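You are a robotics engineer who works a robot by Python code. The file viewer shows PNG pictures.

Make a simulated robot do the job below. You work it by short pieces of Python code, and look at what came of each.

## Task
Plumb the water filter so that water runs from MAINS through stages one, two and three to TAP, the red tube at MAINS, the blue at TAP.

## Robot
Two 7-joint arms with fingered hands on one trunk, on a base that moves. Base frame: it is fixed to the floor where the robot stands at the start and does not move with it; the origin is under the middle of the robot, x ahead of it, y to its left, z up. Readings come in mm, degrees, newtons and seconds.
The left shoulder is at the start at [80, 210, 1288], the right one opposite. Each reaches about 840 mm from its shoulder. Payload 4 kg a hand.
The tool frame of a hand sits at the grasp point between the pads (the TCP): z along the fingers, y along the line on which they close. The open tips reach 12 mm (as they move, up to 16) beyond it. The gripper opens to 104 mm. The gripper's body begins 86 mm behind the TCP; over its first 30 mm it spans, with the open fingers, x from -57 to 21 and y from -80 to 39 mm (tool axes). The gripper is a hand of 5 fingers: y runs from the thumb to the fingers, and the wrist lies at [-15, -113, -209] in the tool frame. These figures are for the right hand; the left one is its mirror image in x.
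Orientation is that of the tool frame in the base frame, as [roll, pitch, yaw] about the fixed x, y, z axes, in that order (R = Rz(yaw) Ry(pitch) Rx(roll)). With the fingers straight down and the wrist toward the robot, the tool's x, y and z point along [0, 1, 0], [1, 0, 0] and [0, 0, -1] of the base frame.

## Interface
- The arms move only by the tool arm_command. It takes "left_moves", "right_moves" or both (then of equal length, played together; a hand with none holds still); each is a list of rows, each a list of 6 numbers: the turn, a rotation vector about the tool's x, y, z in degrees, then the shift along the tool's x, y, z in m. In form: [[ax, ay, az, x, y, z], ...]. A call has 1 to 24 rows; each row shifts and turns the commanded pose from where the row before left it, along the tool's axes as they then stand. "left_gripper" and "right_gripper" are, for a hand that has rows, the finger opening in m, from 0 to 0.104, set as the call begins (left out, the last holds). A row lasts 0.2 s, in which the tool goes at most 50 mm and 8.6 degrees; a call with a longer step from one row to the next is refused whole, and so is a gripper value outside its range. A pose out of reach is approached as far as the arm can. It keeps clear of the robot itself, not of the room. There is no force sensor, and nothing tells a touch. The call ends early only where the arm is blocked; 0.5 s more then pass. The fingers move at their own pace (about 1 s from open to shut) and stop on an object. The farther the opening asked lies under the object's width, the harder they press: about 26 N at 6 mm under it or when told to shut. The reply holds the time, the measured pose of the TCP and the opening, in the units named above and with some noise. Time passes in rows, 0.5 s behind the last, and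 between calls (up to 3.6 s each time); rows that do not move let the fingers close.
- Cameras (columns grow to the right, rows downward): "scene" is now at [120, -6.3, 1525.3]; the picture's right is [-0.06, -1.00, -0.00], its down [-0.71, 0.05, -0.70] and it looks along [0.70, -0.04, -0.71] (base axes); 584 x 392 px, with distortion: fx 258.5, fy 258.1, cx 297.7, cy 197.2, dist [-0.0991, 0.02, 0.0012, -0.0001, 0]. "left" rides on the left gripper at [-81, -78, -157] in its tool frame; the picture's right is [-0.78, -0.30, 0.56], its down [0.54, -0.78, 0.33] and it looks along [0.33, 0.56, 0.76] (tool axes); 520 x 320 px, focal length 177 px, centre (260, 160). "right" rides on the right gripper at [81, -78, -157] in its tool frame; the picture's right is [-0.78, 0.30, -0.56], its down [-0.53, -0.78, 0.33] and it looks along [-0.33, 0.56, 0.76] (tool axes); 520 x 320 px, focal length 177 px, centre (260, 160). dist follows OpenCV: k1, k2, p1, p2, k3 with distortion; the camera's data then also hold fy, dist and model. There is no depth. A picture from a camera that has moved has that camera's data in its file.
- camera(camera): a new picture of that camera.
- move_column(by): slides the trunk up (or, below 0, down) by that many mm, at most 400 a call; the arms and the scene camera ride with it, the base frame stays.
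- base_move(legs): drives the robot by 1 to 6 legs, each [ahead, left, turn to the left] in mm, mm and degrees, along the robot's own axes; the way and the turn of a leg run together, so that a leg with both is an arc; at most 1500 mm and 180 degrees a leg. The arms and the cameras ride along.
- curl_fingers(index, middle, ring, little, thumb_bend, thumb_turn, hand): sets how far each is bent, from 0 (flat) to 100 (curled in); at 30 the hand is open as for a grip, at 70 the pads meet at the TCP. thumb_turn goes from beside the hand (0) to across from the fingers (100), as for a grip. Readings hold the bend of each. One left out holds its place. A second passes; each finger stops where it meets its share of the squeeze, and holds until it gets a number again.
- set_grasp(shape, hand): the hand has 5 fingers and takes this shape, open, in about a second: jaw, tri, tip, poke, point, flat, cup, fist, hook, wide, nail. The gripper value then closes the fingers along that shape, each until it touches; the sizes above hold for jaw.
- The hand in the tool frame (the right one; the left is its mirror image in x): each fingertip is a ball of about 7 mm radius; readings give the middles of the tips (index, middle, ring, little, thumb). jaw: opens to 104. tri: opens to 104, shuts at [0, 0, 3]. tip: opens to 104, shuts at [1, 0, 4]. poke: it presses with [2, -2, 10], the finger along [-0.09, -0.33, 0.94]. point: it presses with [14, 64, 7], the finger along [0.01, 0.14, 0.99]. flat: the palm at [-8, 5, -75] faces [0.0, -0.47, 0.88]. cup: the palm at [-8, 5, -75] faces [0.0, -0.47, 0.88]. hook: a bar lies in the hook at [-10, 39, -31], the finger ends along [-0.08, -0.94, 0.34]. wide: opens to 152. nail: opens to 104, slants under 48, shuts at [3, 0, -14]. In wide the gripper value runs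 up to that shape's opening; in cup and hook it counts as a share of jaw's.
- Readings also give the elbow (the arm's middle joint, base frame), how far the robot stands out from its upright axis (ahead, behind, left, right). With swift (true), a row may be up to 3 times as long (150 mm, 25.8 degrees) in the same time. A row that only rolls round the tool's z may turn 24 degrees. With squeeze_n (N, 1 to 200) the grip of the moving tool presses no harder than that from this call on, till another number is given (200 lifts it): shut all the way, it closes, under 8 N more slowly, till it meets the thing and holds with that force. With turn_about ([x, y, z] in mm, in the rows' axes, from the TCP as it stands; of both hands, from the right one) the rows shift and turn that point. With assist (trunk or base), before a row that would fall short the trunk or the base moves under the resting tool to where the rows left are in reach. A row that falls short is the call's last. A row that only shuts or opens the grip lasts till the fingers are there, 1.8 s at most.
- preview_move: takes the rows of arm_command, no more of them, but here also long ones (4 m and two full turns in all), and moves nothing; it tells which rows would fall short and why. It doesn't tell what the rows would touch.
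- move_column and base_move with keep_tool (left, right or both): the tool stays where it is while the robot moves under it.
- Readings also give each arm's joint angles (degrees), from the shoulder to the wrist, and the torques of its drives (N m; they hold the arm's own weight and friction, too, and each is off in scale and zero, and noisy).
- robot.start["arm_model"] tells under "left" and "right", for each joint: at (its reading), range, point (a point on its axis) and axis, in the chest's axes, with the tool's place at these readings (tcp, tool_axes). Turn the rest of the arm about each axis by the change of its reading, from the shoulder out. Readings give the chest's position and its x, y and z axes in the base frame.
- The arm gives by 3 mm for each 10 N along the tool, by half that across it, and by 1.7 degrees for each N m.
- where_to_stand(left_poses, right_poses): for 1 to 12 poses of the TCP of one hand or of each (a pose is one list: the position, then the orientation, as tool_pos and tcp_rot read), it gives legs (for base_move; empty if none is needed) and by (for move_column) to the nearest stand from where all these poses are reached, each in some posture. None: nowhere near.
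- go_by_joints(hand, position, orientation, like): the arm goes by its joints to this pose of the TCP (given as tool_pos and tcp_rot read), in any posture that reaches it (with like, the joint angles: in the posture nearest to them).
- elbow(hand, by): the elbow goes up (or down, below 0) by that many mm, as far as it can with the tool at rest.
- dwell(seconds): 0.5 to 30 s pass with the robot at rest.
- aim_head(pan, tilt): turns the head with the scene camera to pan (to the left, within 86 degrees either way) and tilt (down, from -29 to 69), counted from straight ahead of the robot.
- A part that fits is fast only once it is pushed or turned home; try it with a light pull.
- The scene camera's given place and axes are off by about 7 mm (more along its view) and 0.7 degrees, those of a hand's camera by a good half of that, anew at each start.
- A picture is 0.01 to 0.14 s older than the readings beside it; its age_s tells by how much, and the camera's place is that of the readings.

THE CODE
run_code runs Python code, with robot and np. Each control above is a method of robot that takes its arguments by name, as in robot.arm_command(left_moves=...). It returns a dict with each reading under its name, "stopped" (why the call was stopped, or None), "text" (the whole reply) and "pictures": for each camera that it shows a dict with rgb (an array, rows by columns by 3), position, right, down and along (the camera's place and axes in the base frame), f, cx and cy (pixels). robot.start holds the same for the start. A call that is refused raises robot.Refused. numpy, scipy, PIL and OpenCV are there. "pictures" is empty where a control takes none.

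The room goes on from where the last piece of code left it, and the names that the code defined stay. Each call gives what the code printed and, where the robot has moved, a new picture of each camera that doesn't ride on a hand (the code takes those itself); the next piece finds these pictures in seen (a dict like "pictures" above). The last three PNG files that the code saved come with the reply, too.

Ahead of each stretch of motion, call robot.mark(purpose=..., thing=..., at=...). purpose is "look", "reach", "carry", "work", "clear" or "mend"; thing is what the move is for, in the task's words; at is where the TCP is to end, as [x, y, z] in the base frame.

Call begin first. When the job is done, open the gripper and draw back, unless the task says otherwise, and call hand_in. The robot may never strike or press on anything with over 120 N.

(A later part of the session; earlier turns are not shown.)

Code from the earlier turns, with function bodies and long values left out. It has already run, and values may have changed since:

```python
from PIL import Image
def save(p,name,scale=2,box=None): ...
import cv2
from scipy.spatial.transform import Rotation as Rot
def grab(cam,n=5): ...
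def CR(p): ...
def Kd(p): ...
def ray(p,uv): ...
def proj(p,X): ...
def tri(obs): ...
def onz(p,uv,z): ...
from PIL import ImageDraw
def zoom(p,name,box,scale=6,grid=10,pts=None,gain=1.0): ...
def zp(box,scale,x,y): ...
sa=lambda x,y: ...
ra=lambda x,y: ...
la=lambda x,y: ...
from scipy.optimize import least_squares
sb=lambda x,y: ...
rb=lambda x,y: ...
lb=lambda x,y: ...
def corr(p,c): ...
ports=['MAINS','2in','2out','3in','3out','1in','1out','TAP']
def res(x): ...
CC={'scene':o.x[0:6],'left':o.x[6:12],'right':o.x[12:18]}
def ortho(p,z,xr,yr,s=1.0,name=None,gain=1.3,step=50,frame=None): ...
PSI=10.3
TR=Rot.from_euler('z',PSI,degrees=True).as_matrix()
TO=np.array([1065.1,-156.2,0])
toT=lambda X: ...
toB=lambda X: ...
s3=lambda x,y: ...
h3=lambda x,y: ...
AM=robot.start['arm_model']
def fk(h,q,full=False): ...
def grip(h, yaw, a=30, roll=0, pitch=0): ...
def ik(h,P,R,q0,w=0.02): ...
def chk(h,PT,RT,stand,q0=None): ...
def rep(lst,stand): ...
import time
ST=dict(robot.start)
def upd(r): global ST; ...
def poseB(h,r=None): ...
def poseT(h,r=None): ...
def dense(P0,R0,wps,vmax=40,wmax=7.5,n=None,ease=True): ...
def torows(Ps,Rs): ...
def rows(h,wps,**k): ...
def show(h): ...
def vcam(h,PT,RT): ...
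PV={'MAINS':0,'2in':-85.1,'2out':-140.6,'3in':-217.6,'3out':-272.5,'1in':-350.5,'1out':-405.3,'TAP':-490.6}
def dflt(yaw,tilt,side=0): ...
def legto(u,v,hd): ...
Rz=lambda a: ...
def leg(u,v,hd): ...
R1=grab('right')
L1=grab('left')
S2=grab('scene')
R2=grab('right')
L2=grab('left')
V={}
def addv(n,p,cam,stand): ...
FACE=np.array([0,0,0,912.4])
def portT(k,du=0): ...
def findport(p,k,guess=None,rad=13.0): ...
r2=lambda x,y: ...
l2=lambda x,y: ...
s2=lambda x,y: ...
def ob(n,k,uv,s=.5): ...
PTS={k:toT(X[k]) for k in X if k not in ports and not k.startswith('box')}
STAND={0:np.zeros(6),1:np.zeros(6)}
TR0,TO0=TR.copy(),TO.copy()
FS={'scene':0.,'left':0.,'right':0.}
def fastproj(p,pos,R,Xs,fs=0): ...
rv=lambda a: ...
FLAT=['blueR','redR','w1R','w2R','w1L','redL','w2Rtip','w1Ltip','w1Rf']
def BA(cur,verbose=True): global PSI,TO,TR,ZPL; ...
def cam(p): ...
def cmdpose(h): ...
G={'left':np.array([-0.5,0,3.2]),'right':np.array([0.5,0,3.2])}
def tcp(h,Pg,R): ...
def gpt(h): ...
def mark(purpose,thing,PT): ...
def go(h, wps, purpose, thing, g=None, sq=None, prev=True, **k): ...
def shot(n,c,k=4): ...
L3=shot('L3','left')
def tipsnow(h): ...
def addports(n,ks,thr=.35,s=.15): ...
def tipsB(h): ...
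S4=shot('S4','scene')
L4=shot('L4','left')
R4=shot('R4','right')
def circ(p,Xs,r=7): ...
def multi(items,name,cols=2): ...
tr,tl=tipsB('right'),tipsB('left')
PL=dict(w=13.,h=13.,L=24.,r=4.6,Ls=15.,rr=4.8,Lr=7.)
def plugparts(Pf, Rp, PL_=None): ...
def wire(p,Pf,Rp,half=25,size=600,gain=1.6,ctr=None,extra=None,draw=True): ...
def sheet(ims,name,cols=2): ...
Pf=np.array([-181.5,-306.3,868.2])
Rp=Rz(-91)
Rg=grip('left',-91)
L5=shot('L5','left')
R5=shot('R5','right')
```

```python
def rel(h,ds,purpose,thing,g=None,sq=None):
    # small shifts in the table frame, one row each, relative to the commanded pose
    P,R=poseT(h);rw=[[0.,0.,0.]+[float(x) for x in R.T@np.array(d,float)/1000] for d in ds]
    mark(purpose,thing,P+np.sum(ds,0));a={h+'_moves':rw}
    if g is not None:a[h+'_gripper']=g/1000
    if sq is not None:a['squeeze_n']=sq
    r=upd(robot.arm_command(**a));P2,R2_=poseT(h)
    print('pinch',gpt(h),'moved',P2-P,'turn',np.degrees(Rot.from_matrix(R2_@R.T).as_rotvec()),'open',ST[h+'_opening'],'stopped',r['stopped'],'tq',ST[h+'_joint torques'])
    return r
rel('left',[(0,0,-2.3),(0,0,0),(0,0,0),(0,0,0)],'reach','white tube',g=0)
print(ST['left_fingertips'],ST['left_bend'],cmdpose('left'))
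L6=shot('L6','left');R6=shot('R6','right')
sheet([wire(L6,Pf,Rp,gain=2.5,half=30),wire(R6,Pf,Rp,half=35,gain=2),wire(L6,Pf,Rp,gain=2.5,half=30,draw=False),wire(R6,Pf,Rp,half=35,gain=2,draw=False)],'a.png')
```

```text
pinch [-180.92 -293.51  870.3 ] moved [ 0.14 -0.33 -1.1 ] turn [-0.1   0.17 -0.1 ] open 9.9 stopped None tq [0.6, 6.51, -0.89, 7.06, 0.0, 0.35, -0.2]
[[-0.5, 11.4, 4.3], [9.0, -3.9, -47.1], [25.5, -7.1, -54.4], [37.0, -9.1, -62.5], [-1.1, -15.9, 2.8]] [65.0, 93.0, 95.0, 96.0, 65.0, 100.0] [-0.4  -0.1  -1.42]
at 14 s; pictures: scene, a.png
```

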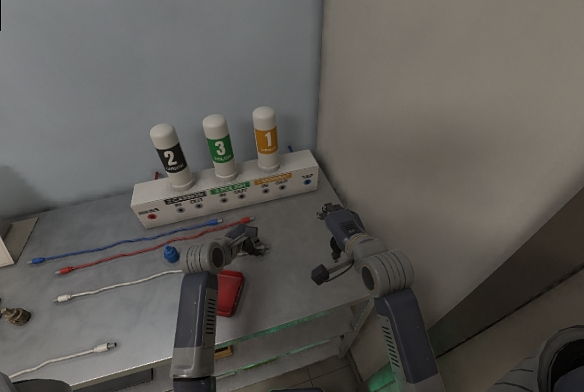

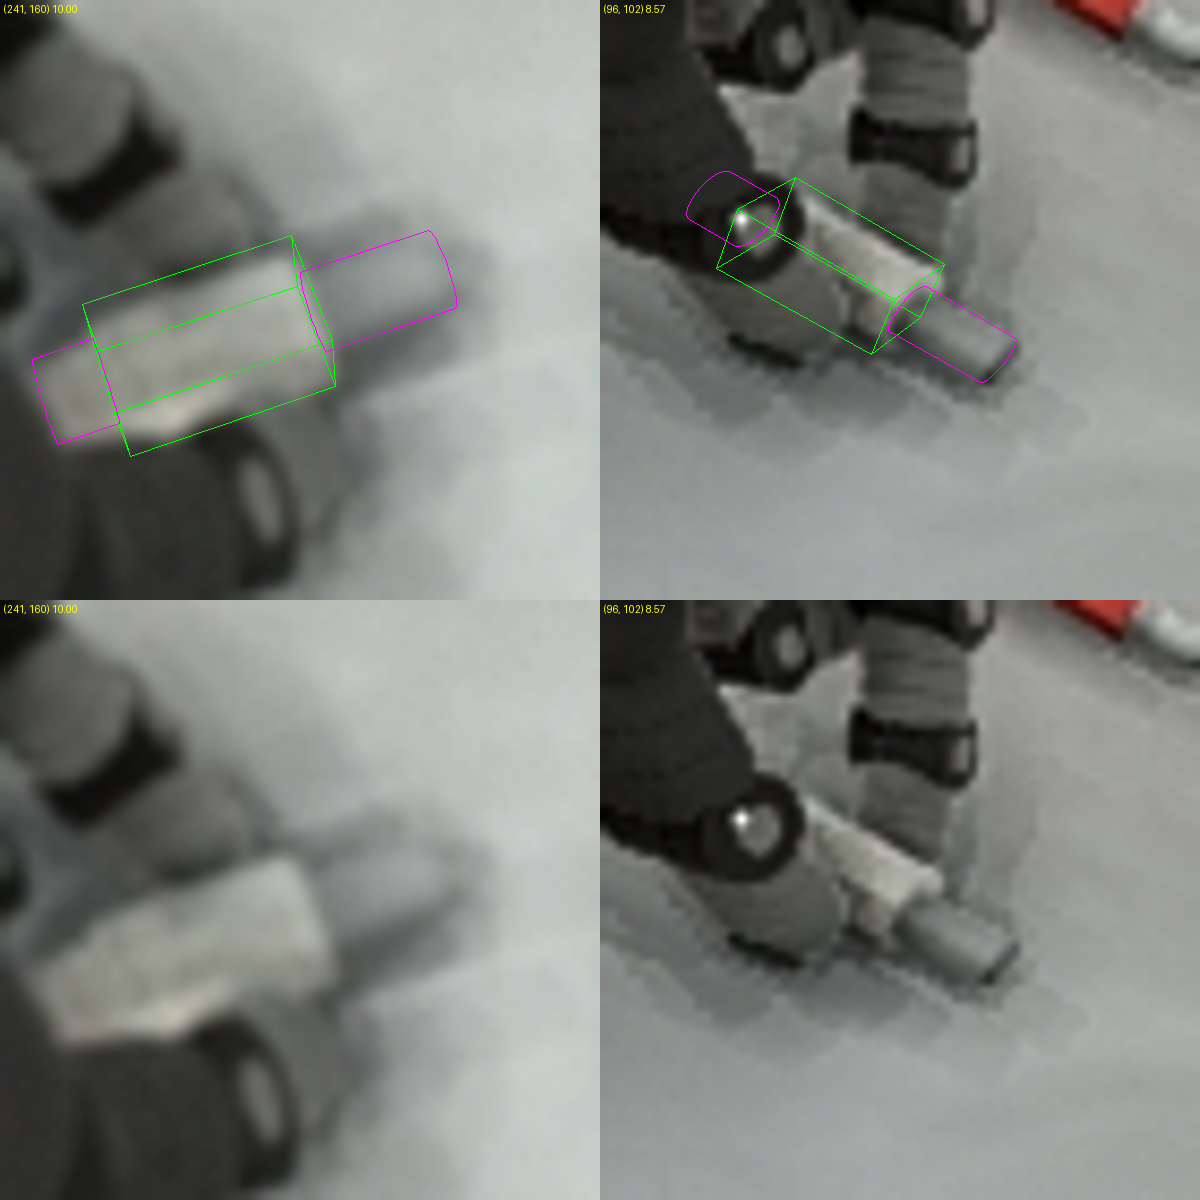

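```python
for roll in(20,25,30,35,40):
    Ri=grip('left',0,30,roll);P0,R0_=poseT('left')
    w=[(tcp('left',(-165,-360,905),grip('left',-65,30,10)),grip('left',-65,30,10)),(tcp('left',(-40,-412,910),Ri),Ri),(tcp('left',(-2,-412,910),Ri),Ri)]
    print(roll,robot.preview_move(left_moves=rows('left',w))['text'].split('left fingertips')[0])
print(toT(ST['chest position']))
```

```text
20 left hand would fall short: row 15, 16 (row 15: joint 4 at its end (1 is at the shoulder); short by 5.0 mm and 1.0 degrees; no clear posture reaches the last pose from here; it does with the base 100.0 mm ahead and 0.0 to the left; it does with the tool turned by [-25.0, -10.0, -14.0] degrees about the base axes; with assist the robot looks for a place from which the rows are in reach)

25 left hand would fall short: row 16 (row 16: joint 4 at its end (1 is at the shoulder); short by 16.0 mm and 0.0 degrees; the last pose is in reach with the trunk moved by -100.0 mm; with assist the robot looks for a place from which the rows are in reach)

30 every row is in reach

35 every row is in reach

40 every row is in reach

[-708.23 -238.72 1250.11]
at 14 s; pictures: scene
```

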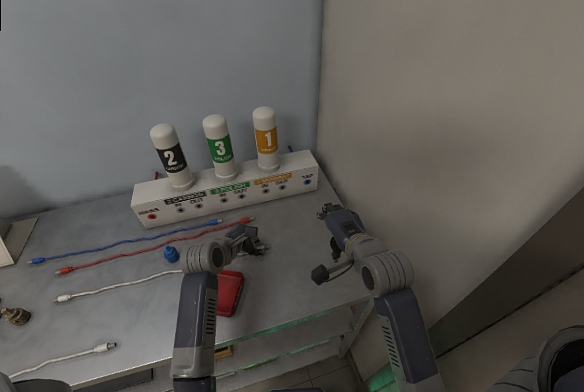

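```python
P0=gpt('left');Ri=grip('left',0,30,37)
go('left',[(P0+[0,-4,16],grip('left',-90),12),((-160,-355,908),grip('left',-62,30,10)),((-100,-402,914),grip('left',-18,30,28)),((-44,-411.5,910.5),Ri,22)],'carry','white tube to 1 OUT',vmax=30,wmax=6.5)
print(ST['left_fingertips'],cmdpose('left'))
L7=shot('L7','left');R7=shot('R7','right');S7=shot('S7','scene')
P6,R6_=poseT('left',L6['st']);INH=(R6_.T@(Pf-P6),R6_.T@Rp)
def inhand(h,inh,st=None):
    P,R=poseT(h,st);return P+R@inh[0],R@inh[1]
def ring(k,r=4.8): 
    t=np.linspace(0,2*np.pi,25);return portT(k)+np.array([0*t,r*np.cos(t),r*np.sin(t)]).T
a,b=inhand('left',INH);print(a,b[:,0])
ex=[ring('1out'),ring('1out',11)]
sheet([wire(L7,a,b,gain=2,half=35,extra=ex),wire(R7,a,b,half=25,gain=1.6,extra=ex),wire(L7,a,b,gain=2,half=35,draw=False),wire(R7,a,b,half=25,gain=1.6,draw=False)],'a.png')
zoom(L7,'l.png',(0,0,520,320),2.5,grid=0,gain=1.4);zoom(R7,'r.png',(0,0,520,320),2.5,grid=0,gain=1.4)
```

```text
19 rows; pinch [ -43.67 -412.05  909.3 ] err [ 0.31 -0.56 -1.21] rot err [ 0.2  -0.21  0.06] open 3.8 q [-41.5, 64.3, 54.2, 39.2, -61.2, -70.1, 135.9] elb [-445. -288. 1110.]
[[-1.9, 4.0, 2.7], [7.7, -3.6, -56.6], [24.5, -6.0, -63.8], [37.3, -7.1, -68.8], [-2.0, -7.3, 1.4]] [-0.72  0.49 -1.  ]
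[ -30.87 -413.61  907.88] [ 1. -0.  0.]
at 19 s; pictures: scene, a.png, l.png, r.png
```

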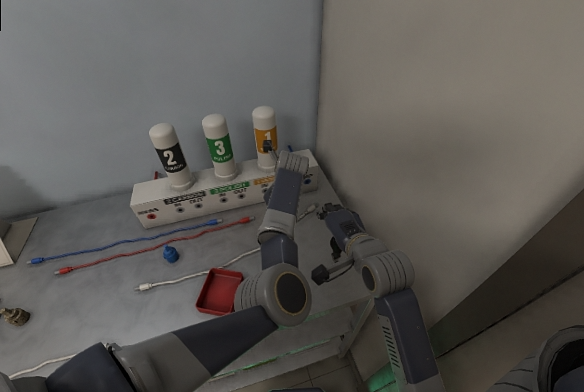

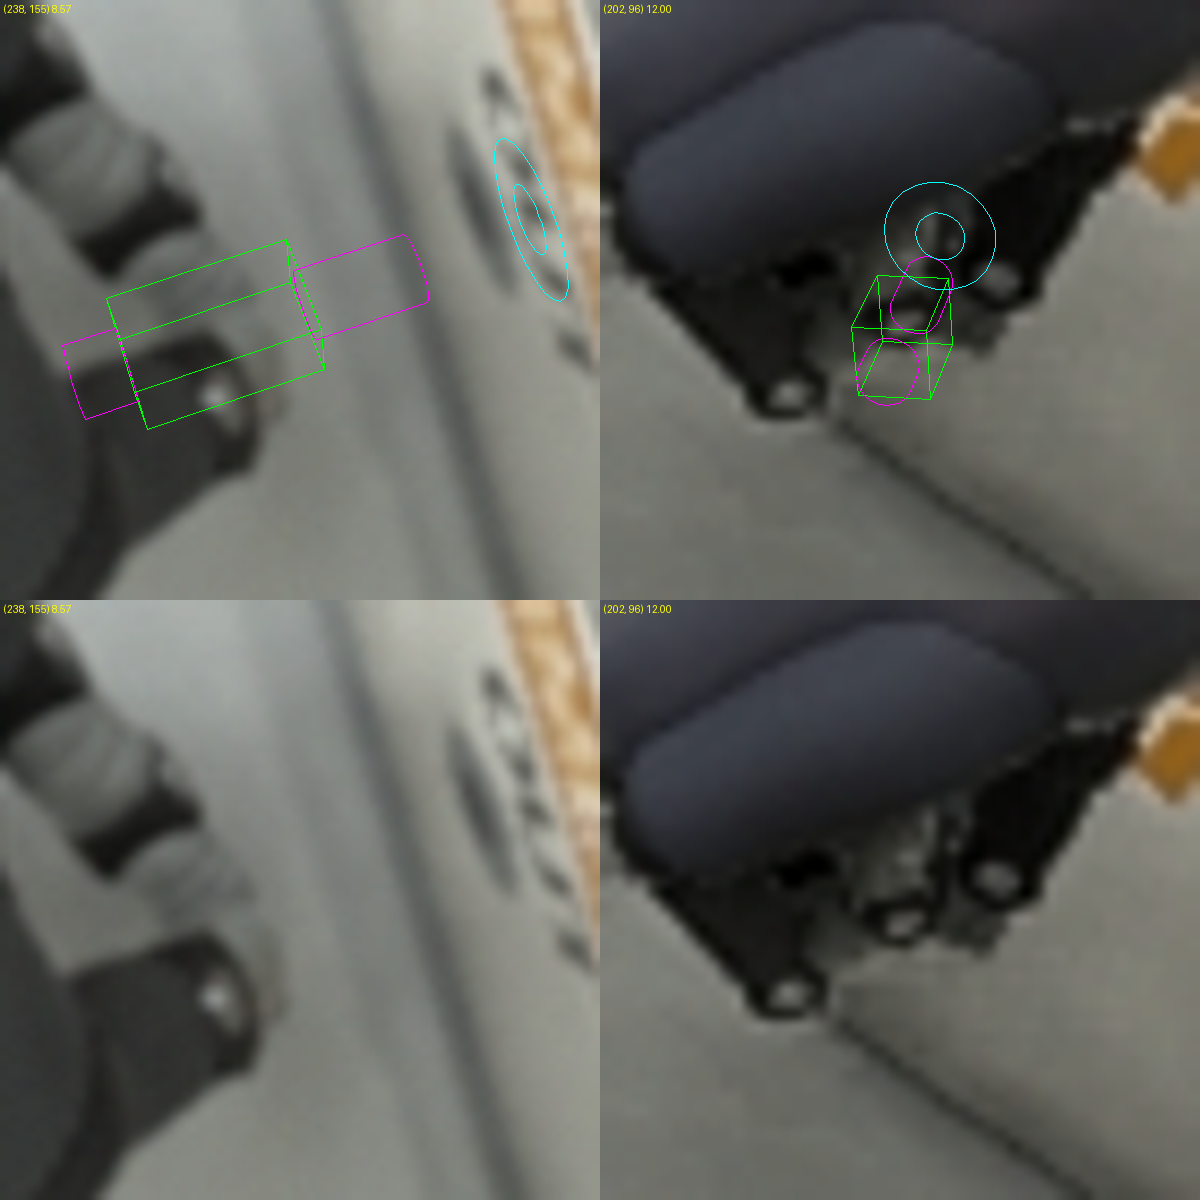

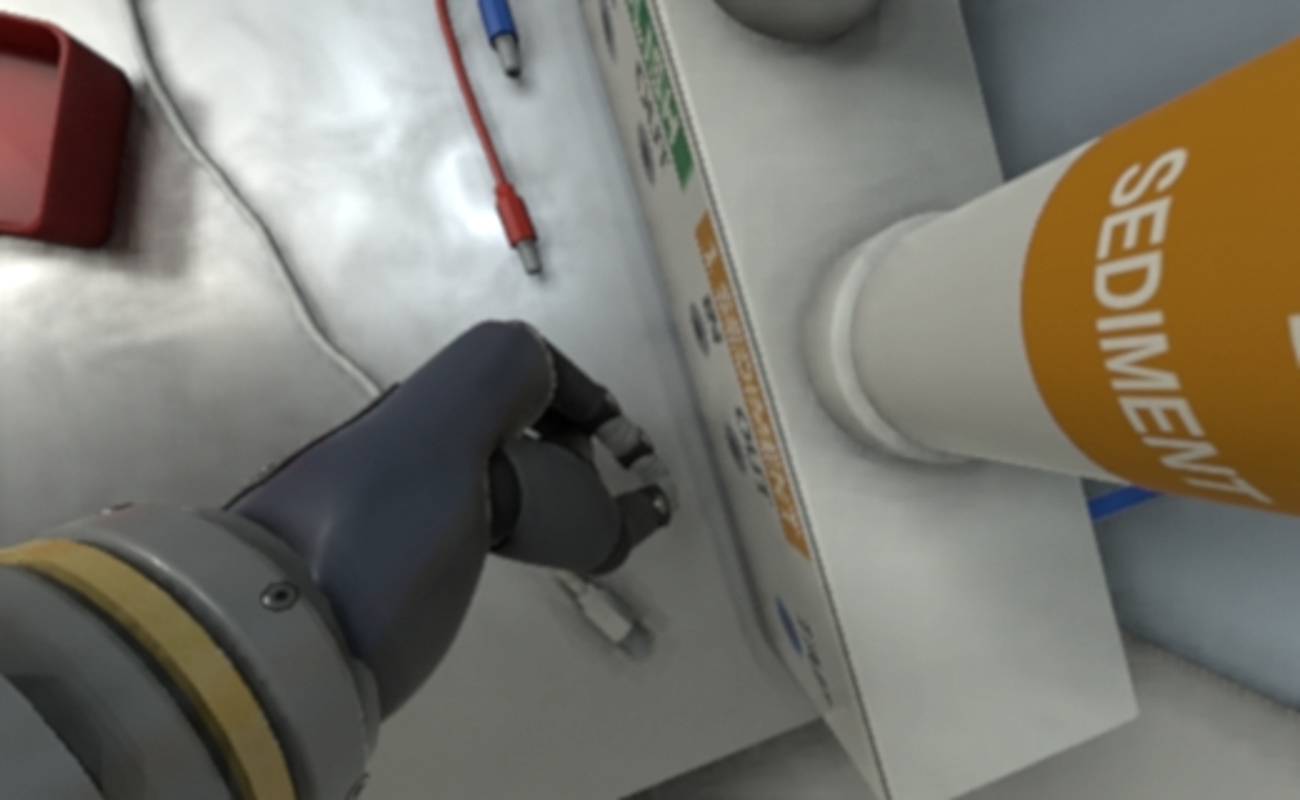

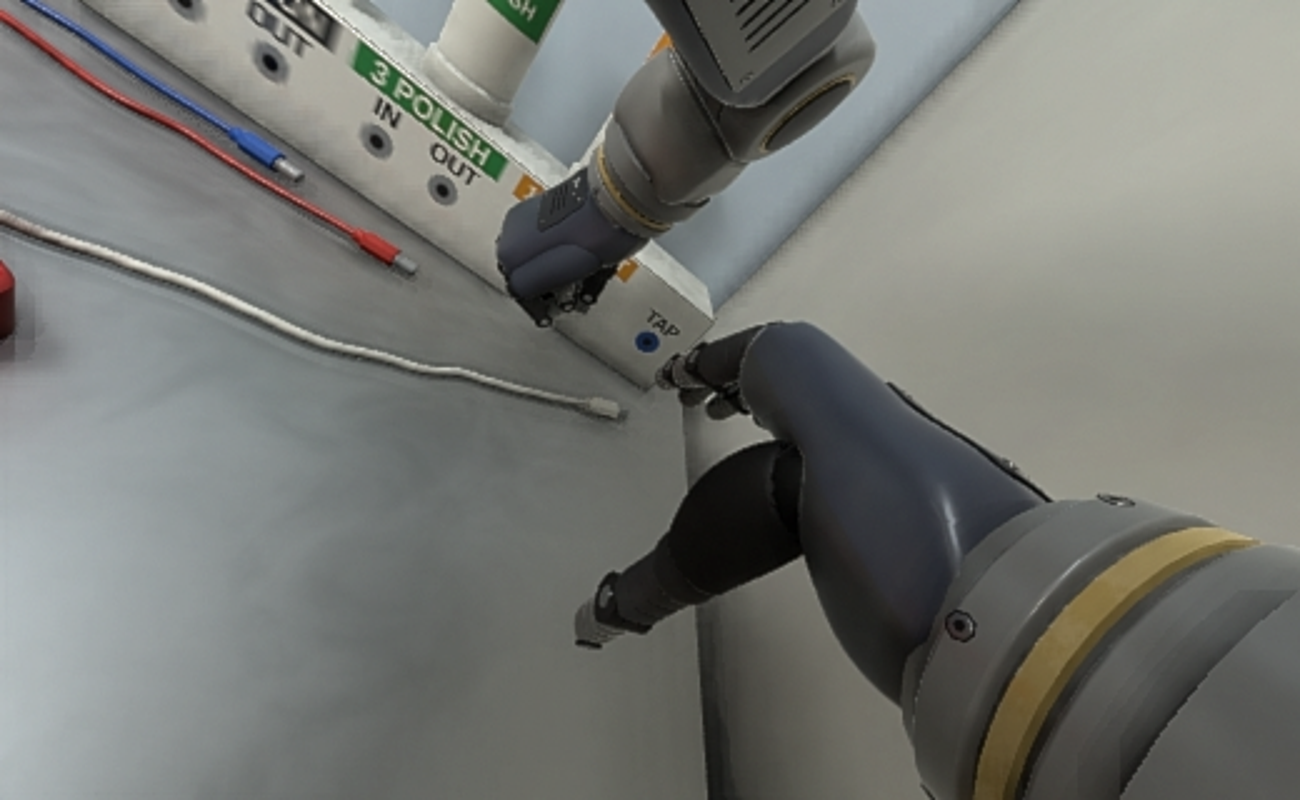

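```python
def crop(p,ctr,half,size=600,gain=1.5,gamma=1.):
    b=(int(ctr[0]-half),int(ctr[1]-half))
    a=np.clip(255*(p['rgb']/255*gain)**gamma,0,255).astype(np.uint8)
    im=Image.fromarray(a).crop(b+(b[0]+2*half,b[1]+2*half)).resize((size,size),Image.LANCZOS);ImageDraw.Draw(im).text((3,3),'%s %.2f'%(b,size/2/half),fill=(255,255,0));return im
sheet([crop(R2,(124,133),20,gain=1.1),crop(R5,(124,133),20,gain=1.9),crop(R6,(124,133),20,gain=1.9),crop(L5,(264,194),20,gain=3,gamma=2),crop(L6,(264,194),20,gain=3,gamma=2),crop(L7,(205,92),22,gain=1.8)],'a.png',3)
sheet([crop(R2,(103,60),18,gain=1.8),crop(R2,(152,100),16,gain=1.8),crop(L7,(200,15),20,gain=1.8),crop(L7,(242,245),24,gain=2.2,gamma=1.5),crop(R7,(238,162),16,gain=1.8),crop(S7,(305,210),20,gain=1.8)],'r.png',3)
```

```text
at 19 s; pictures: a.png, r.png
```

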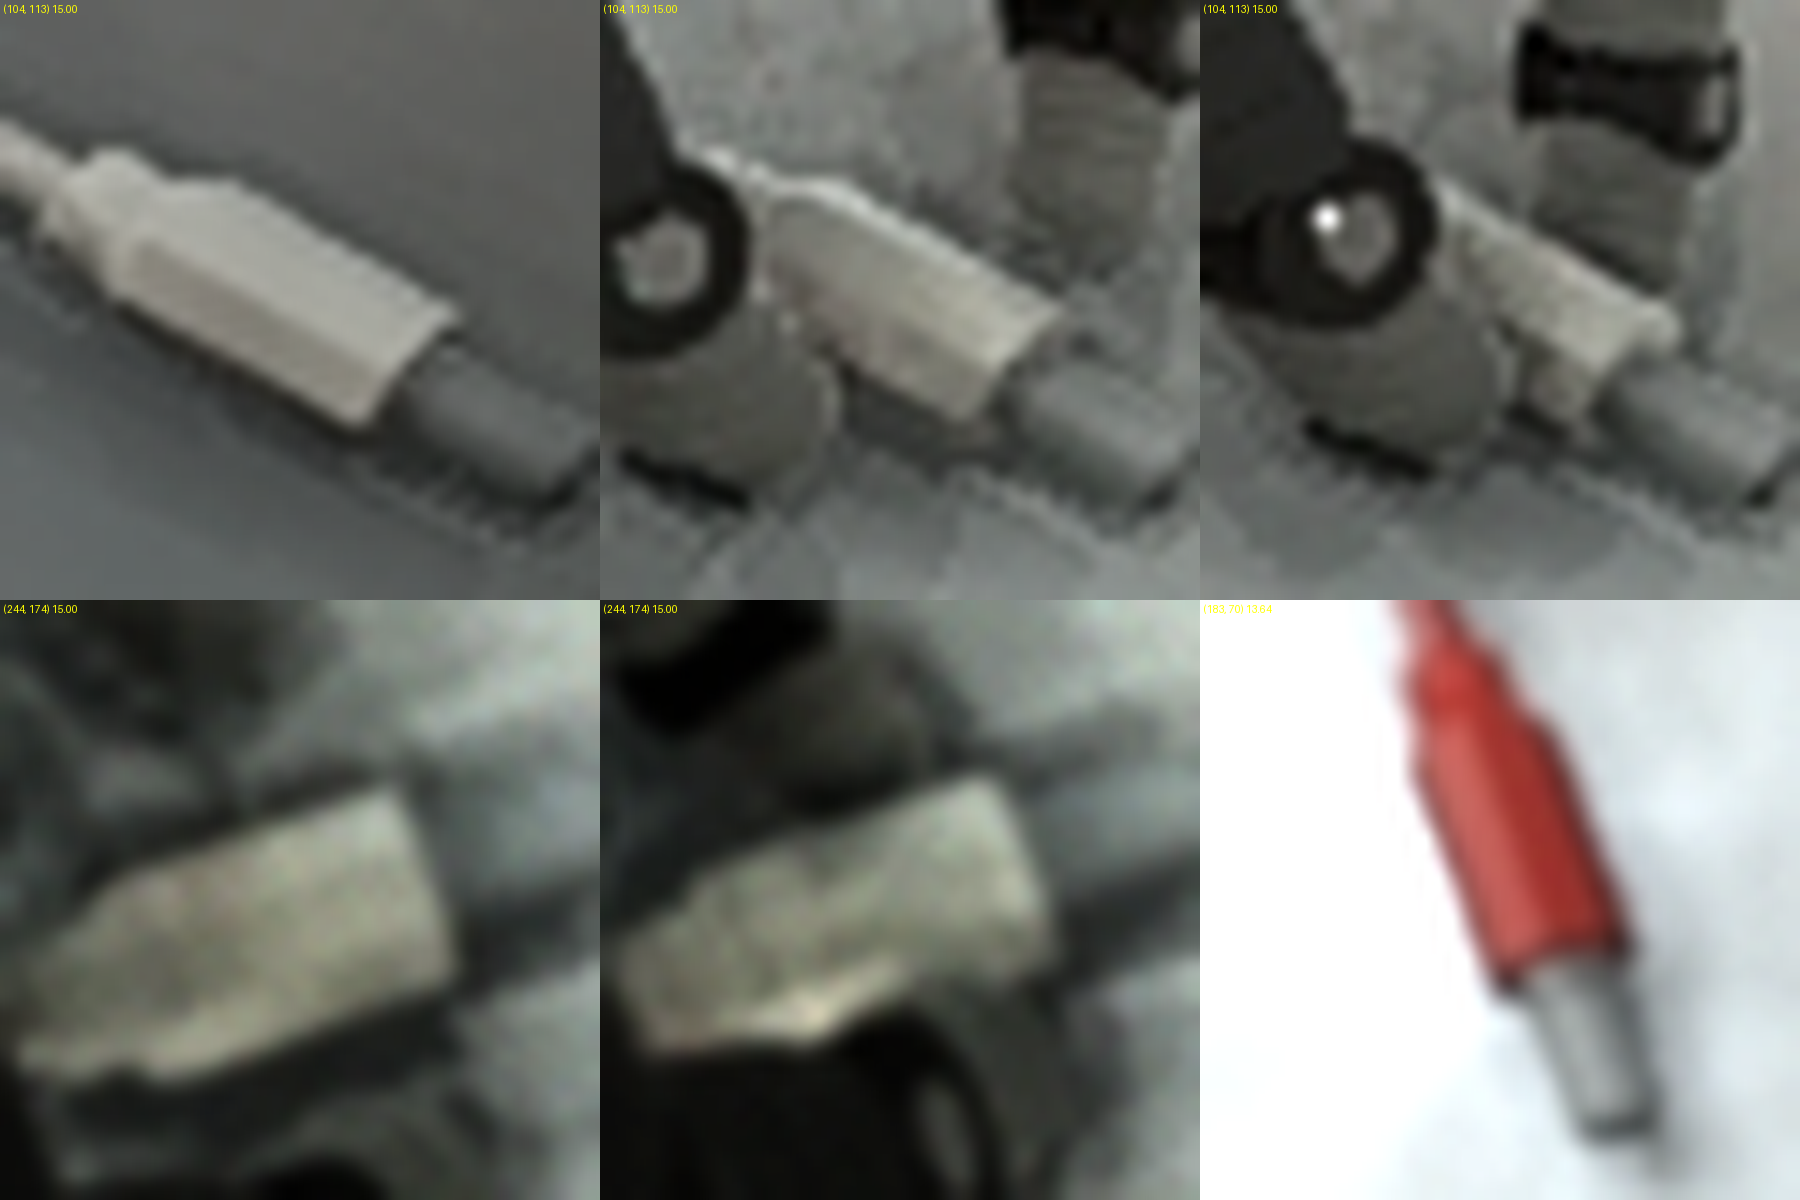

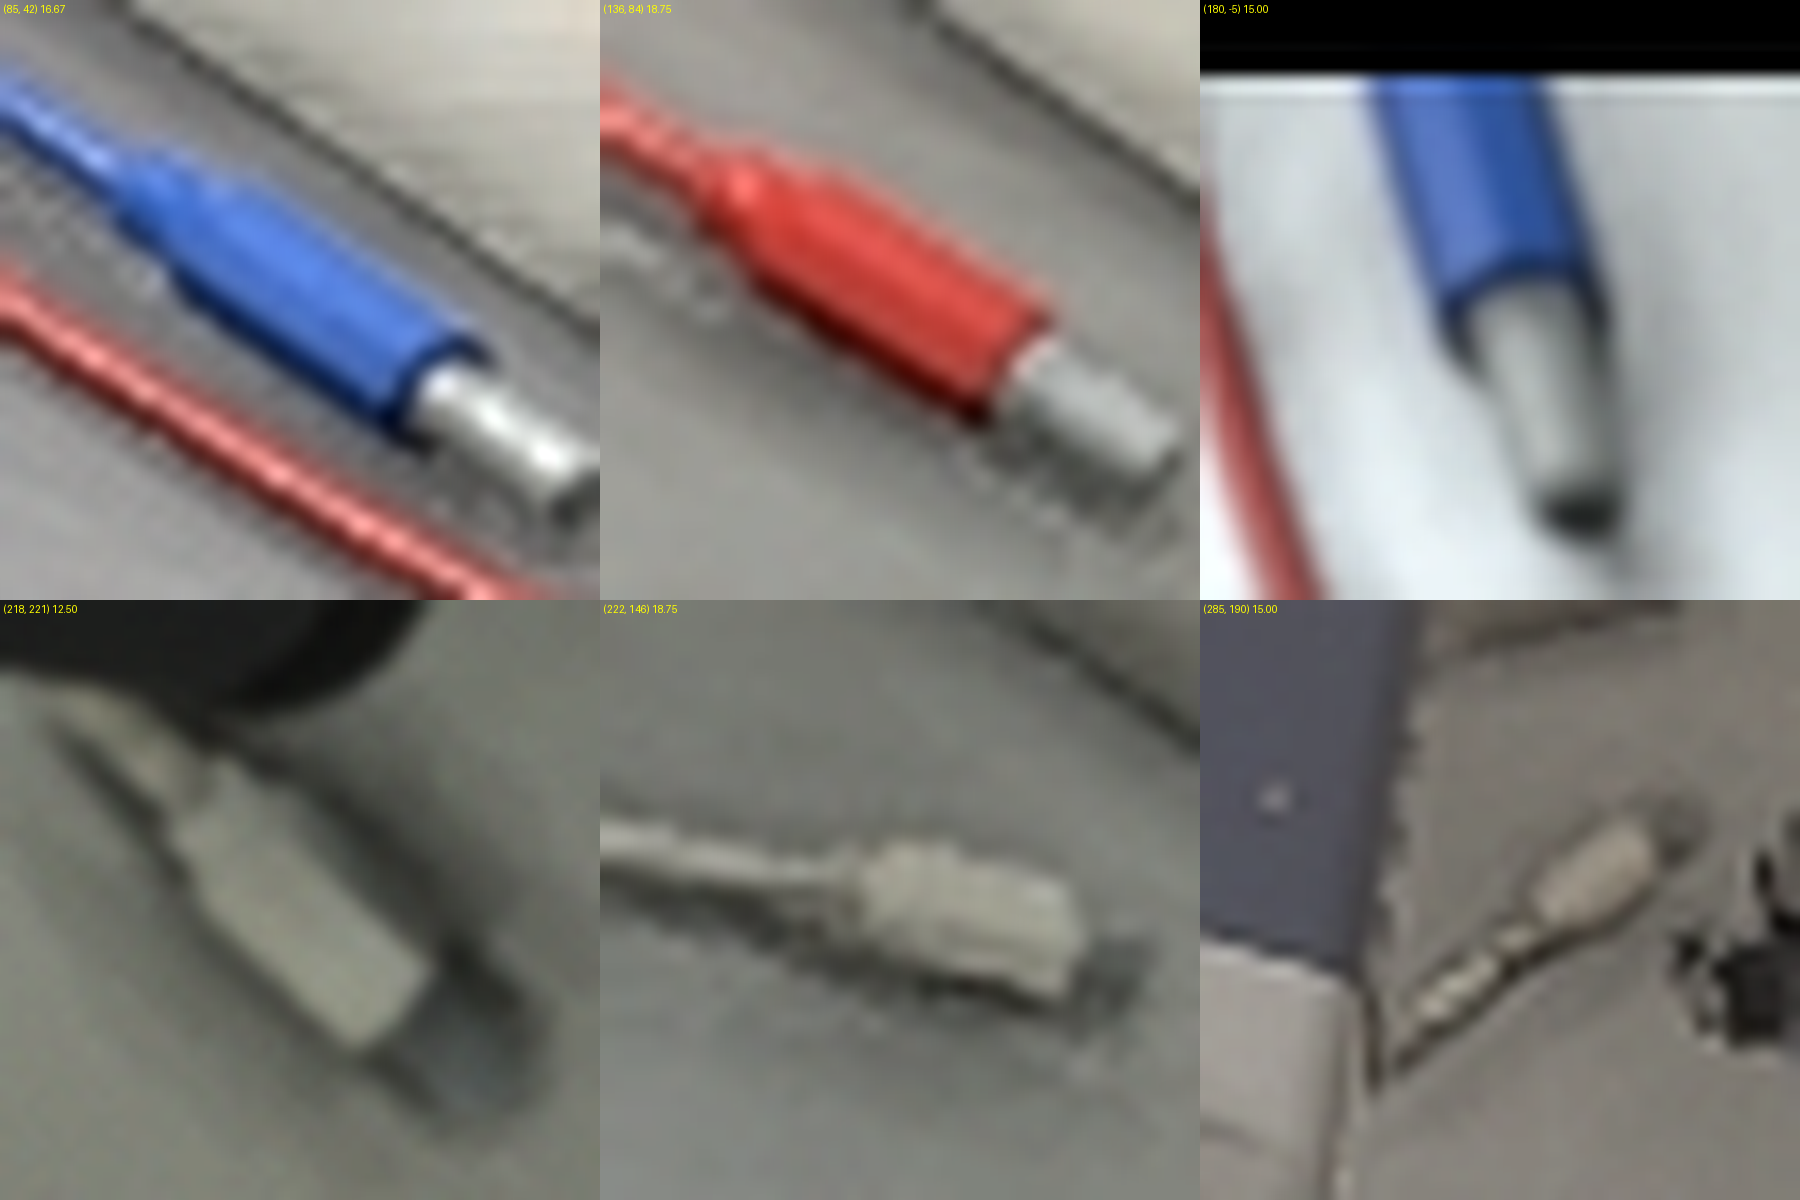

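```python
for n in('L3','L5','L6','L7'):
    st=V[n]['st'];ax=np.array(st['chest axes']).T;c=np.array(st['chest position'])
    for h in('left','right'):
        P,R=fk(h,st[h+'_joint angles']);P2,R2_=poseB(h,st)
        print(n,h,TR.T@(ax@P+c-P2),np.degrees(Rot.from_matrix(ax@R@R2_.T).as_rotvec()))
for n in('L5','L6','L7'):
    st=V[n]['st'];P,R=poseB('left',st);print(R.T@(V[n]['position']-P),V[n]['age_s'])
addports('L5',ports[3:]);addports('L6',ports[3:]);addports('S7',['MAINS','2in','2out','3in','3out'])
addports('R7',['2out','3in','3out','TAP'])
for k,g in(('3out',(258.5,62)),('1in',(280,131)),('1out',(294,179)),('TAP',(316,250))):
    r=findport(L7,k,g,rad=12);print(k,r,proj(cam(L7),toB(portT(k))))
zoom(L7,'l.png',(225,0,365,290),4.5,gain=1.8)
```

```text
L3 left [-0.91  1.56  1.88] [-0.08 -0.12  0.13]
L3 right [-2.61  1.01  1.62] [-0.12 -0.   -0.08]
L5 left [-1.56  0.79  1.22] [-0.1  -0.05 -0.14]
L5 right [-2.69  0.97  1.69] [-0.03  0.01 -0.08]
L6 left [-3.06  2.1   0.52] [-0.02 -0.19 -0.02]
L6 right [-3.71  1.33  2.45] [ 0.07 -0.1  -0.14]
L7 left [-1.95  0.62  1.28] [-0.03 -0.08 -0.04]
L7 right [-3.11  0.37  2.26] [-0.08 -0.07 -0.08]
[ -82.32  -78.64 -155.1 ] 0.028
[ -82.26  -77.75 -155.44] 0.035
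[ -80.6   -77.55 -155.32] 0.043
L5 3in [171.01  89.87] [0.86 1.31] 0.2 
L5 3out [208.84  79.47] [0.79 1.31] 0.2 
L5 1in [259.37  65.47] [0.66 1.22] 0.2 
L5 1out [293.44  56.09] [0.66 1.18] 0.18 
L5 TAP [343.58  42.09] [0.63 0.95] 0.25 
L6 3in [170.52  88.64] [0.19 0.68] 0.2 
L6 3out [208.55  78.23] [0.06 0.65] 0.21 
L6 1in [259.38  64.3 ] [-0.12  0.59] 0.2 
L6 1out [293.59  54.93] [-0.21  0.57] 0.18 
L6 TAP [343.93  40.97] [-0.39  0.35] 0.26 
S7 MAINS [151.14 216.12] [-0.06 -0.03] 0.32 
S7 2in [179.88 209.62] [-0.09  0.01] 0.16 
S7 2out [198.16 205.5 ] [ 0.01 -0.01] 0.17 
S7 3in [223.45 199.78] [ 0.   -0.05] 0.21 
S7 3out [241.04 195.86] [ 0.   -0.04] 0.19 
R7 2out [107.71  24.69] [ 0.08 -0.3 ] 0.23 
R7 3in [150.22  56.2 ] [ 0.15 -0.13] 0.27 
R7 3out [176.53  75.74] [ 0.1  -0.04] 0.31 
R7 TAP [258.43 136.35] [0.07 0.09] 0.36 skip
3out (array([257.99,  61.42]), np.float64(0.33966186738990833)) [263.33  60.24]
1in (array([279.07, 131.35]), np.float64(0.31523002043071413)) [284.73 131.55]
1out (array([293.45, 179.34]), np.float64(0.3373329412989712)) [299.3  180.09]
TAP (array([315.  , 249.89]), np.float64(0.4226944683056524)) [321.03 252.5 ]
at 19 s; pictures: l.png
```

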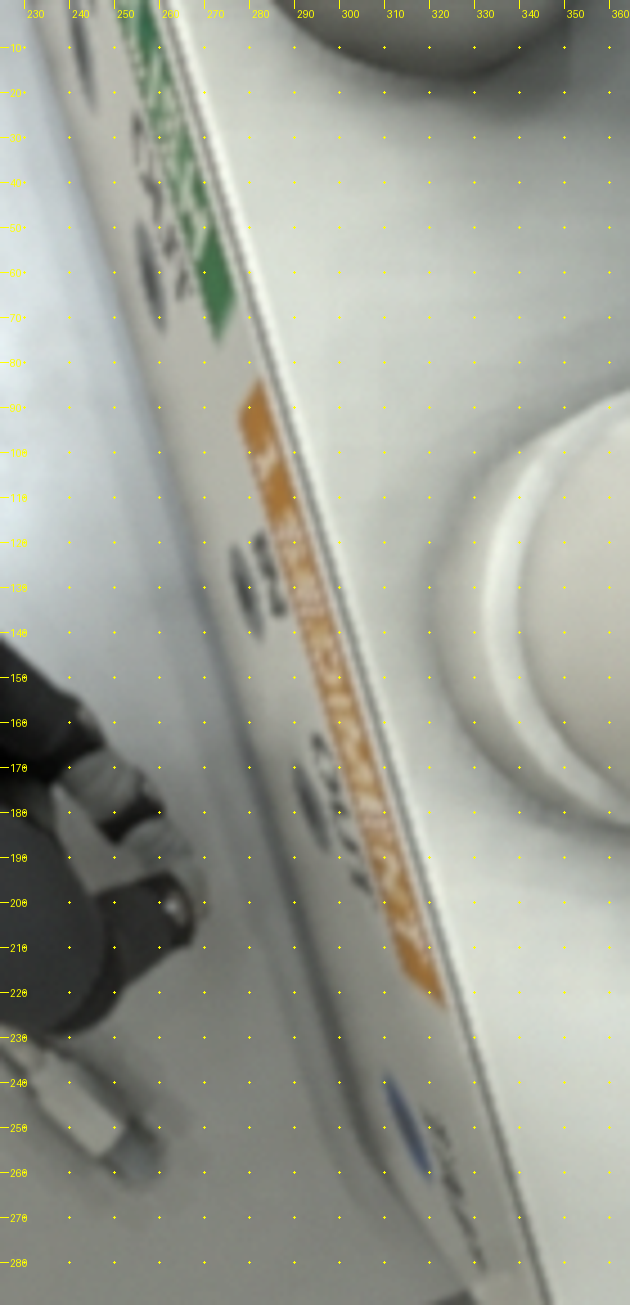

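```python
for k,uv in(('3out',(257.99,61.42)),('1in',(279.07,131.35)),('1out',(293.45,179.34)),('TAP',(315.,249.89))): ob('L7',k,uv,.3)
S_=dict(robot.start)
for n in('S0','L0','R0'): V[n]['st']=S_
st2={**L3['st'],'left_joint angles':[-33.4,53.8,29.3,95.8,-28.1,-103.2,-10.1]}
for n in('L1','R1','L2','R2','S1','S2'): V[n]['st']=dict(st2)
for n in('L1','R1','S1'): V[n]['st']['chest position']=list(np.array(st2['chest position'])+[0,0,38])
for n in V: V[n].setdefault('tip',[])
V['L4']['tip']=[('left',0,(255.6,174.7)),('left',4,(268.9,214.5))]
V['R4']['tip']=[('right',0,(266.5,150.1)),('right',4,(236.8,249.6)),('left',0,(144.8,100.7)),('left',4,(119.5,112.3))]
V['S4']['tip']=[('right',0,(318.7,215.1)),('right',4,(334.8,259.5)),('left',0,(255.,230.8)),('left',4,(258.7,244.3))]
addports('L4',ports[2:]);addports('R4',['3out','1in','1out']);addports('S4',ports)
def screws(h,st):
    # 6x10 maps from (7 joint offsets in degrees, 3 shifts in mm) to a twist in the base frame
    m=AM[h];q=st[h+'_joint angles'];R=np.eye(3);t=np.zeros(3);ax=np.array(st['chest axes']).T;c=np.array(st['chest position']);W=[];U=[]
    for i in range(7):
        a=np.array(m['axis'][i]);a=a/np.linalg.norm(a);p=np.array(m['point'][i])
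        w=ax@R@a*np.pi/180;pp=ax@(R@p+t)+c;W.append(w);U.append(-np.cross(w,pp))
        Ri=Rot.from_rotvec(a*np.radians(q[i]-m['at'][i])).as_matrix();t=t+R@(p-Ri@p);R=R@Ri
    for i in range(3): W.append(np.zeros(3));U.append(ax[:,i])
    return np.array(W).T,np.array(U).T
AB={'left':np.zeros(10),'right':np.zeros(10)}
def truept(sc,b,X_): return X_+np.cross(sc[0]@b,X_)+sc[1]@b
def BA(cur,verbose=True):
    global TR,TO,PSI,ZPL
    vn=[n for n in V if V[n]['obs'] or V[n].get('tip')];cnt={}
    for n in vn:
        for k in V[n]['obs']: cnt[k]=cnt.get(k,0)+1
    pk=[k for k in PTS if cnt.get(k,0)>0];sk=sorted(STAND);cs=['scene','left','right']
    for n in vn:
        p=V[n];p.setdefault('e',np.zeros(6));p['R']=CR(p);p['sc']={h:screws(h,p['st']) for h in AB};p['tp']=[]
        for h,i,uv in p.get('tip',[]):
            P,R=poseB(h,p['st']);p['tp'].append((h,P+R@p['st'][h+'_fingertips'][i],np.array(uv)))
    x0=np.r_[np.concatenate([CC[c] for c in cs]),[FS[c] for c in cs],AB['left'],AB['right'],np.concatenate([STAND[s] for s in sk]),[PV[k] for k in ports[1:]],FACE[3],np.concatenate([V[n]['e'] for n in vn]),np.concatenate([PTS[k] for k in pk])]
    def un(x):
        C=dict(zip(cs,x[:18].reshape(3,6)));fs=dict(zip(cs,x[18:21]));B={'left':x[21:31],'right':x[31:41]};i=41
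        S=dict(zip(sk,x[i:i+6*len(sk)].reshape(-1,6)));i+=6*len(sk)
        pv=dict(zip(ports,np.r_[0,x[i:i+7]]));z=x[i+7];i+=8
        E=dict(zip(vn,x[i:i+6*len(vn)].reshape(-1,6)));i+=6*len(vn)
        P=dict(zip(pk,x[i:].reshape(-1,3)));return C,fs,S,pv,z,E,P,B
    def frame(s): return TR0@rv(s[:3]),TO0+s[3:]+np.array([0,0,900])-TR0@rv(s[:3])@np.array([0,0,900])
    def campose(p,c,B):
        R=p['R'];pos=p['position']+R.T@c[3:];R2_=(R.T@rv(c[:3])).T
        if p['cam'] in B:
            sc=p['sc'][p['cam']];b=B[p['cam']];pos=truept(sc,b,pos);R2_=R2_@Rot.from_rotvec(sc[0]@b).as_matrix().T
        return pos,R2_
    def res(x,det=False):
        C,fs,S,pv,z,E,P,B=un(x);P=dict(P);P.update({k:np.array([0,pv[k],z]) for k in ports});r=[];D={}
        FR={s:frame(S[s]) for s in sk}
        for n in vn:
            p=V[n];pos,R2_=campose(p,C[p['cam']]+E[n],B)
            Rs,Os=FR[p['stand']];ks=list(p['obs']);D[n]={}
            if ks:
                Xs=np.array([P[k] for k in ks])@Rs.T+Os
                e=fastproj(p,pos,R2_,Xs,fs[p['cam']])-np.array([p['obs'][k][0] for k in ks]);D[n]=dict(zip(ks,np.round(e,2)))
                r.append((e/np.array([p['obs'][k][1] for k in ks])[:,None]).ravel())
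            if p['tp']:
                e=fastproj(p,pos,R2_,np.array([truept(p['sc'][h],B[h],X_) for h,X_,_ in p['tp']]),fs[p['cam']])-np.array([t[2] for t in p['tp']]);r.append(e.ravel()/.7);D[n]['tips']=np.round(e,1).tolist()
            r.append(E[n]/np.array([.1]*3+[.5]*3))
        if det: return D
        r.append(C['scene']/np.array([.5]*3+[4,4,7]))
        for c in cs[1:]: r.append(C[c]/np.array([.35]*3+[2.5,2.5,4]));r.append(B[c]/np.array([.2]*7+[2.]*3))
        r.append(np.array([fs[c] for c in cs])/.003)
        for s in sk: r.append(S[s]/np.array([.04,.04,1,20,20,.3]))
        zs=np.array([P[k][2] for k in FLAT if k in P]);r.append((zs-zs.mean())/.5)
        return np.concatenate(r)
    o=least_squares(res,x0,loss='soft_l1',f_scale=2,x_scale='jac',max_nfev=12)
    C,fs,S,pv,z,E,P,B=un(o.x);CC.update(C);FS.update(fs);STAND.update(S);PV.update(pv);FACE[3]=z;PTS.update(P);AB.update(B)
    TR,TO=frame(S[cur]);PSI=np.degrees(np.arctan2(TR[1,0],TR[0,0]));ZPL=np.mean([P[k][2] for k in FLAT if k in P])
    for n in V:
        p=V[n];p.pop('fit',None)
        if n in E: p['e']=E[n]
        q=cam(p);Rs,Os=frame(S[q['stand']]);M=TR@Rs.T
        q['position']=M@(q['position']-Os)+TO
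        for k in('right','down','along'): q[k]=M@q[k]
        p['fit']=q
    cov=np.linalg.pinv(o.jac.T@o.jac);sd=un(np.sqrt(np.diag(cov)))
    if verbose:
        print('cost',round(o.cost,1),'n',len(o.fun));[print(c,C[c],'+-',sd[0][c],round(fs[c],4)) for c in cs];print('stand',S[cur],'+-',sd[2][cur]);print('arms',B);print('ports',np.array([pv[k] for k in ports]),'z %.2f +- %.2f'%(z,sd[4]),'plug z %.2f'%ZPL)
    return res(o.x,True)
def cam(p):
    if 'fit' in p: return p['fit']
    q=corr(p,CC[p['cam']]+p.get('e',0));q['f']=q['f']*(1+FS[q['cam']])
    if 'fy' in q:q['fy']*=(1+FS[q['cam']])
    if q['cam'] in AB:
        sc=screws(q['cam'],p.get('st',ST));b=AB[q['cam']];q['position']=truept(sc,b,q['position']);M=Rot.from_rotvec(sc[0]@b).as_matrix()
        for k in('right','down','along'): q[k]=M@q[k]
    return q
def poseT(h,r=None):
    r=r or ST;P,R=poseB(h,r);sc=screws(h,r);b=AB[h]
    return toT(truept(sc,b,P)),TR.T@Rot.from_rotvec(sc[0]@b).as_matrix()@R
t0=time.time();D=BA(1);print(time.time()-t0)
for n in D: print(n,{k:(np.array(v).tolist()) for k,v in D[n].items() if k=='tips' or np.abs(v).max()>.3},V[n]['e'])
for n in('L3','L6','L7'): print(n,poseT('left',V[n]['st'])[0]-toT(poseB('left',V[n]['st'])[0]),poseT('right',V[n]['st'])[0]-toT(poseB('right',V[n]['st'])[0]))
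for k in PTS: print(k,PTS[k])
```

```text
L4 2out [137.03 126.81] [-0.25  0.62] 0.2 
L4 3in [185.94 112.52] [-0.21  0.58] 0.2 
L4 3out [219.  102.8] [-0.24  0.53] 0.21 
L4 1in [263.58  89.77] [-0.22  0.5 ] 0.19 
L4 1out [293.76  80.96] [-0.21  0.49] 0.18 
L4 TAP [338.55  67.67] [-0.15  0.26] 0.23 
R4 3out [176.81  75.97] [ 0.11 -0.  ] 0.3 
R4 1in [209.47 100.21] [0.01 0.04] 0.29 
R4 1out [230.09 115.5 ] [0.03 0.1 ] 0.27 
S4 MAINS [151.6  216.26] [0.02 0.  ] 0.29 
S4 2in [180.34 209.77] [0.02 0.03] 0.21 
S4 2out [198.48 205.69] [0.02 0.03] 0.18 
S4 3in [223.72 199.99] [-0.01 -0.  ] 0.18 
S4 3out [241.28 196.06] [-0.01 -0.02] 0.19 
S4 1in [265.39 190.72] [-0.04  0.01] 0.21 
S4 1out [282.   187.09] [-0.05  0.04] 0.17 
S4 TAP [306.95 181.56] [-0.05 -0.  ] 0.25 
cost 87.3 n 472
scene [-0.18 -0.37 -0.06  3.04  2.32 -7.77] +- [0.21 0.18 0.16 2.32 2.83 3.61] -0.0005
left [-0.27  0.06  0.25  0.13 -3.05  0.15] +- [0.18 0.18 0.23 0.82 1.03 1.69] -0.0005
right [ 0.01  0.41 -0.01 -0.31 -0.7  -2.33] +- [0.2  0.19 0.2  0.89 1.02 1.55] -0.0017
stand [ 0.   -0.    0.31  5.64 -2.64 -0.07] +- [0.04 0.04 0.22 2.39 2.65 0.3 ]
arms {'left': array([ 0.  ,  0.01, -0.  ,  0.  , -0.01,  0.01, -0.02,  0.43, -0.05,  0.14]), 'right': array([ 0.  , -0.  ,  0.  ,  0.  , -0.  ,  0.  , -0.01, -0.15,  0.01, -0.01])}
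ports [   0.    -86.9  -142.56 -221.41 -277.33 -356.05 -411.82 -498.33] z 909.89 +- 2.38 plug z 868.70
13.192304611206055
S0 {'blueR': [0.35, 0.16], 'w2R': [0.25, 0.32], 'w1L': [-0.39, 0.09], 'screw': [-0.63, -0.56]} [ 0.02 -0.01 -0.01  0.   -0.04  0.01]
L0 {'w1Ltip': [-0.08, 0.34], 'screw': [0.49, -0.45]} [-0.02  0.02  0.02  0.06  0.02  0.06]
R0 {'screw': [-0.78, 0.21]} [ 0.01 -0.    0.01 -0.   -0.02 -0.04]
S1 {} [-0.02  0.01 -0.   -0.    0.07  0.07]
L1 {} [-0.09  0.1   0.02  0.38  0.34 -0.06]
R1 {} [-0.01 -0.    0.05  0.1   0.06 -0.12]
S2 {'w1R': [0.49, -0.03], 'w1Rf': [-0.34, 0.07]} [-0.01  0.01  0.01  0.01  0.04  0.03]
L2 {'redR': [0.11, -0.34]} [ 0.03 -0.03 -0.02 -0.01 -0.07  0.15]
R2 {} [-0.    0.02 -0.04 -0.09 -0.06  0.13]
L3 {} [-0.05 -0.03 -0.05 -0.11  0.25  0.14]
S3 {} [-0.01 -0.01  0.   -0.    0.04 -0.08]
S4 {'tips': [[0.1, 0.1], [0.1, -0.1], [0.1, 2.1], [-0.5, 2.7]]} [-0.01  0.    0.01  0.03  0.08 -0.14]
L4 {'tips': [[-0.2, 3.5], [-0.1, 4.0]]} [ 0.02  0.01  0.04  0.08 -0.06  0.16]
R4 {'tips': [[-0.3, 0.4], [-0.8, -0.3], [-4.3, 0.6], [-4.3, 0.1]]} [-0.    0.01  0.03 -0.34  0.08 -0.31]
L5 {} [ 0.08 -0.13 -0.01 -0.56 -0.66  0.07]
L6 {} [ 0.01 -0.02  0.05 -0.07  0.02 -0.3 ]
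L7 {'TAP': [0.07, 0.45]} [-0.04  0.42  0.02  3.24  0.16 -2.23]
R7 {} [-0.01 -0.   -0.04 -0.09  0.04  0.06]
S7 {} [-0.01  0.   -0.    0.    0.05  0.05]
L3 [ 0.48 -0.17  0.25] [-0.15  0.01 -0.01]
L6 [ 0.48 -0.19  0.25] [-0.15  0.01 -0.01]
L7 [ 0.51 -0.17  0.31] [-0.15  0.01 -0.01]
blueR [ -42.09 -173.49  868.59]
redR [ -64.83 -272.4   868.64]
w1R [-180.96 -294.64  868.71]
w2R [-341.11  109.48  868.74]
w2Rtip [-341.1    81.82  868.71]
w1L [-182.26  237.58  868.72]
w1Ltip [-182.58  263.4   868.68]
redL [-92.23 255.89 868.7 ]
brasstop [-205.49  335.86  918.38]
screw [ 49.32  53.28 862.3 ]
w1Rf [-181.18 -305.3   868.78]
at 19 s; pictures: none, as the robot has not moved
```

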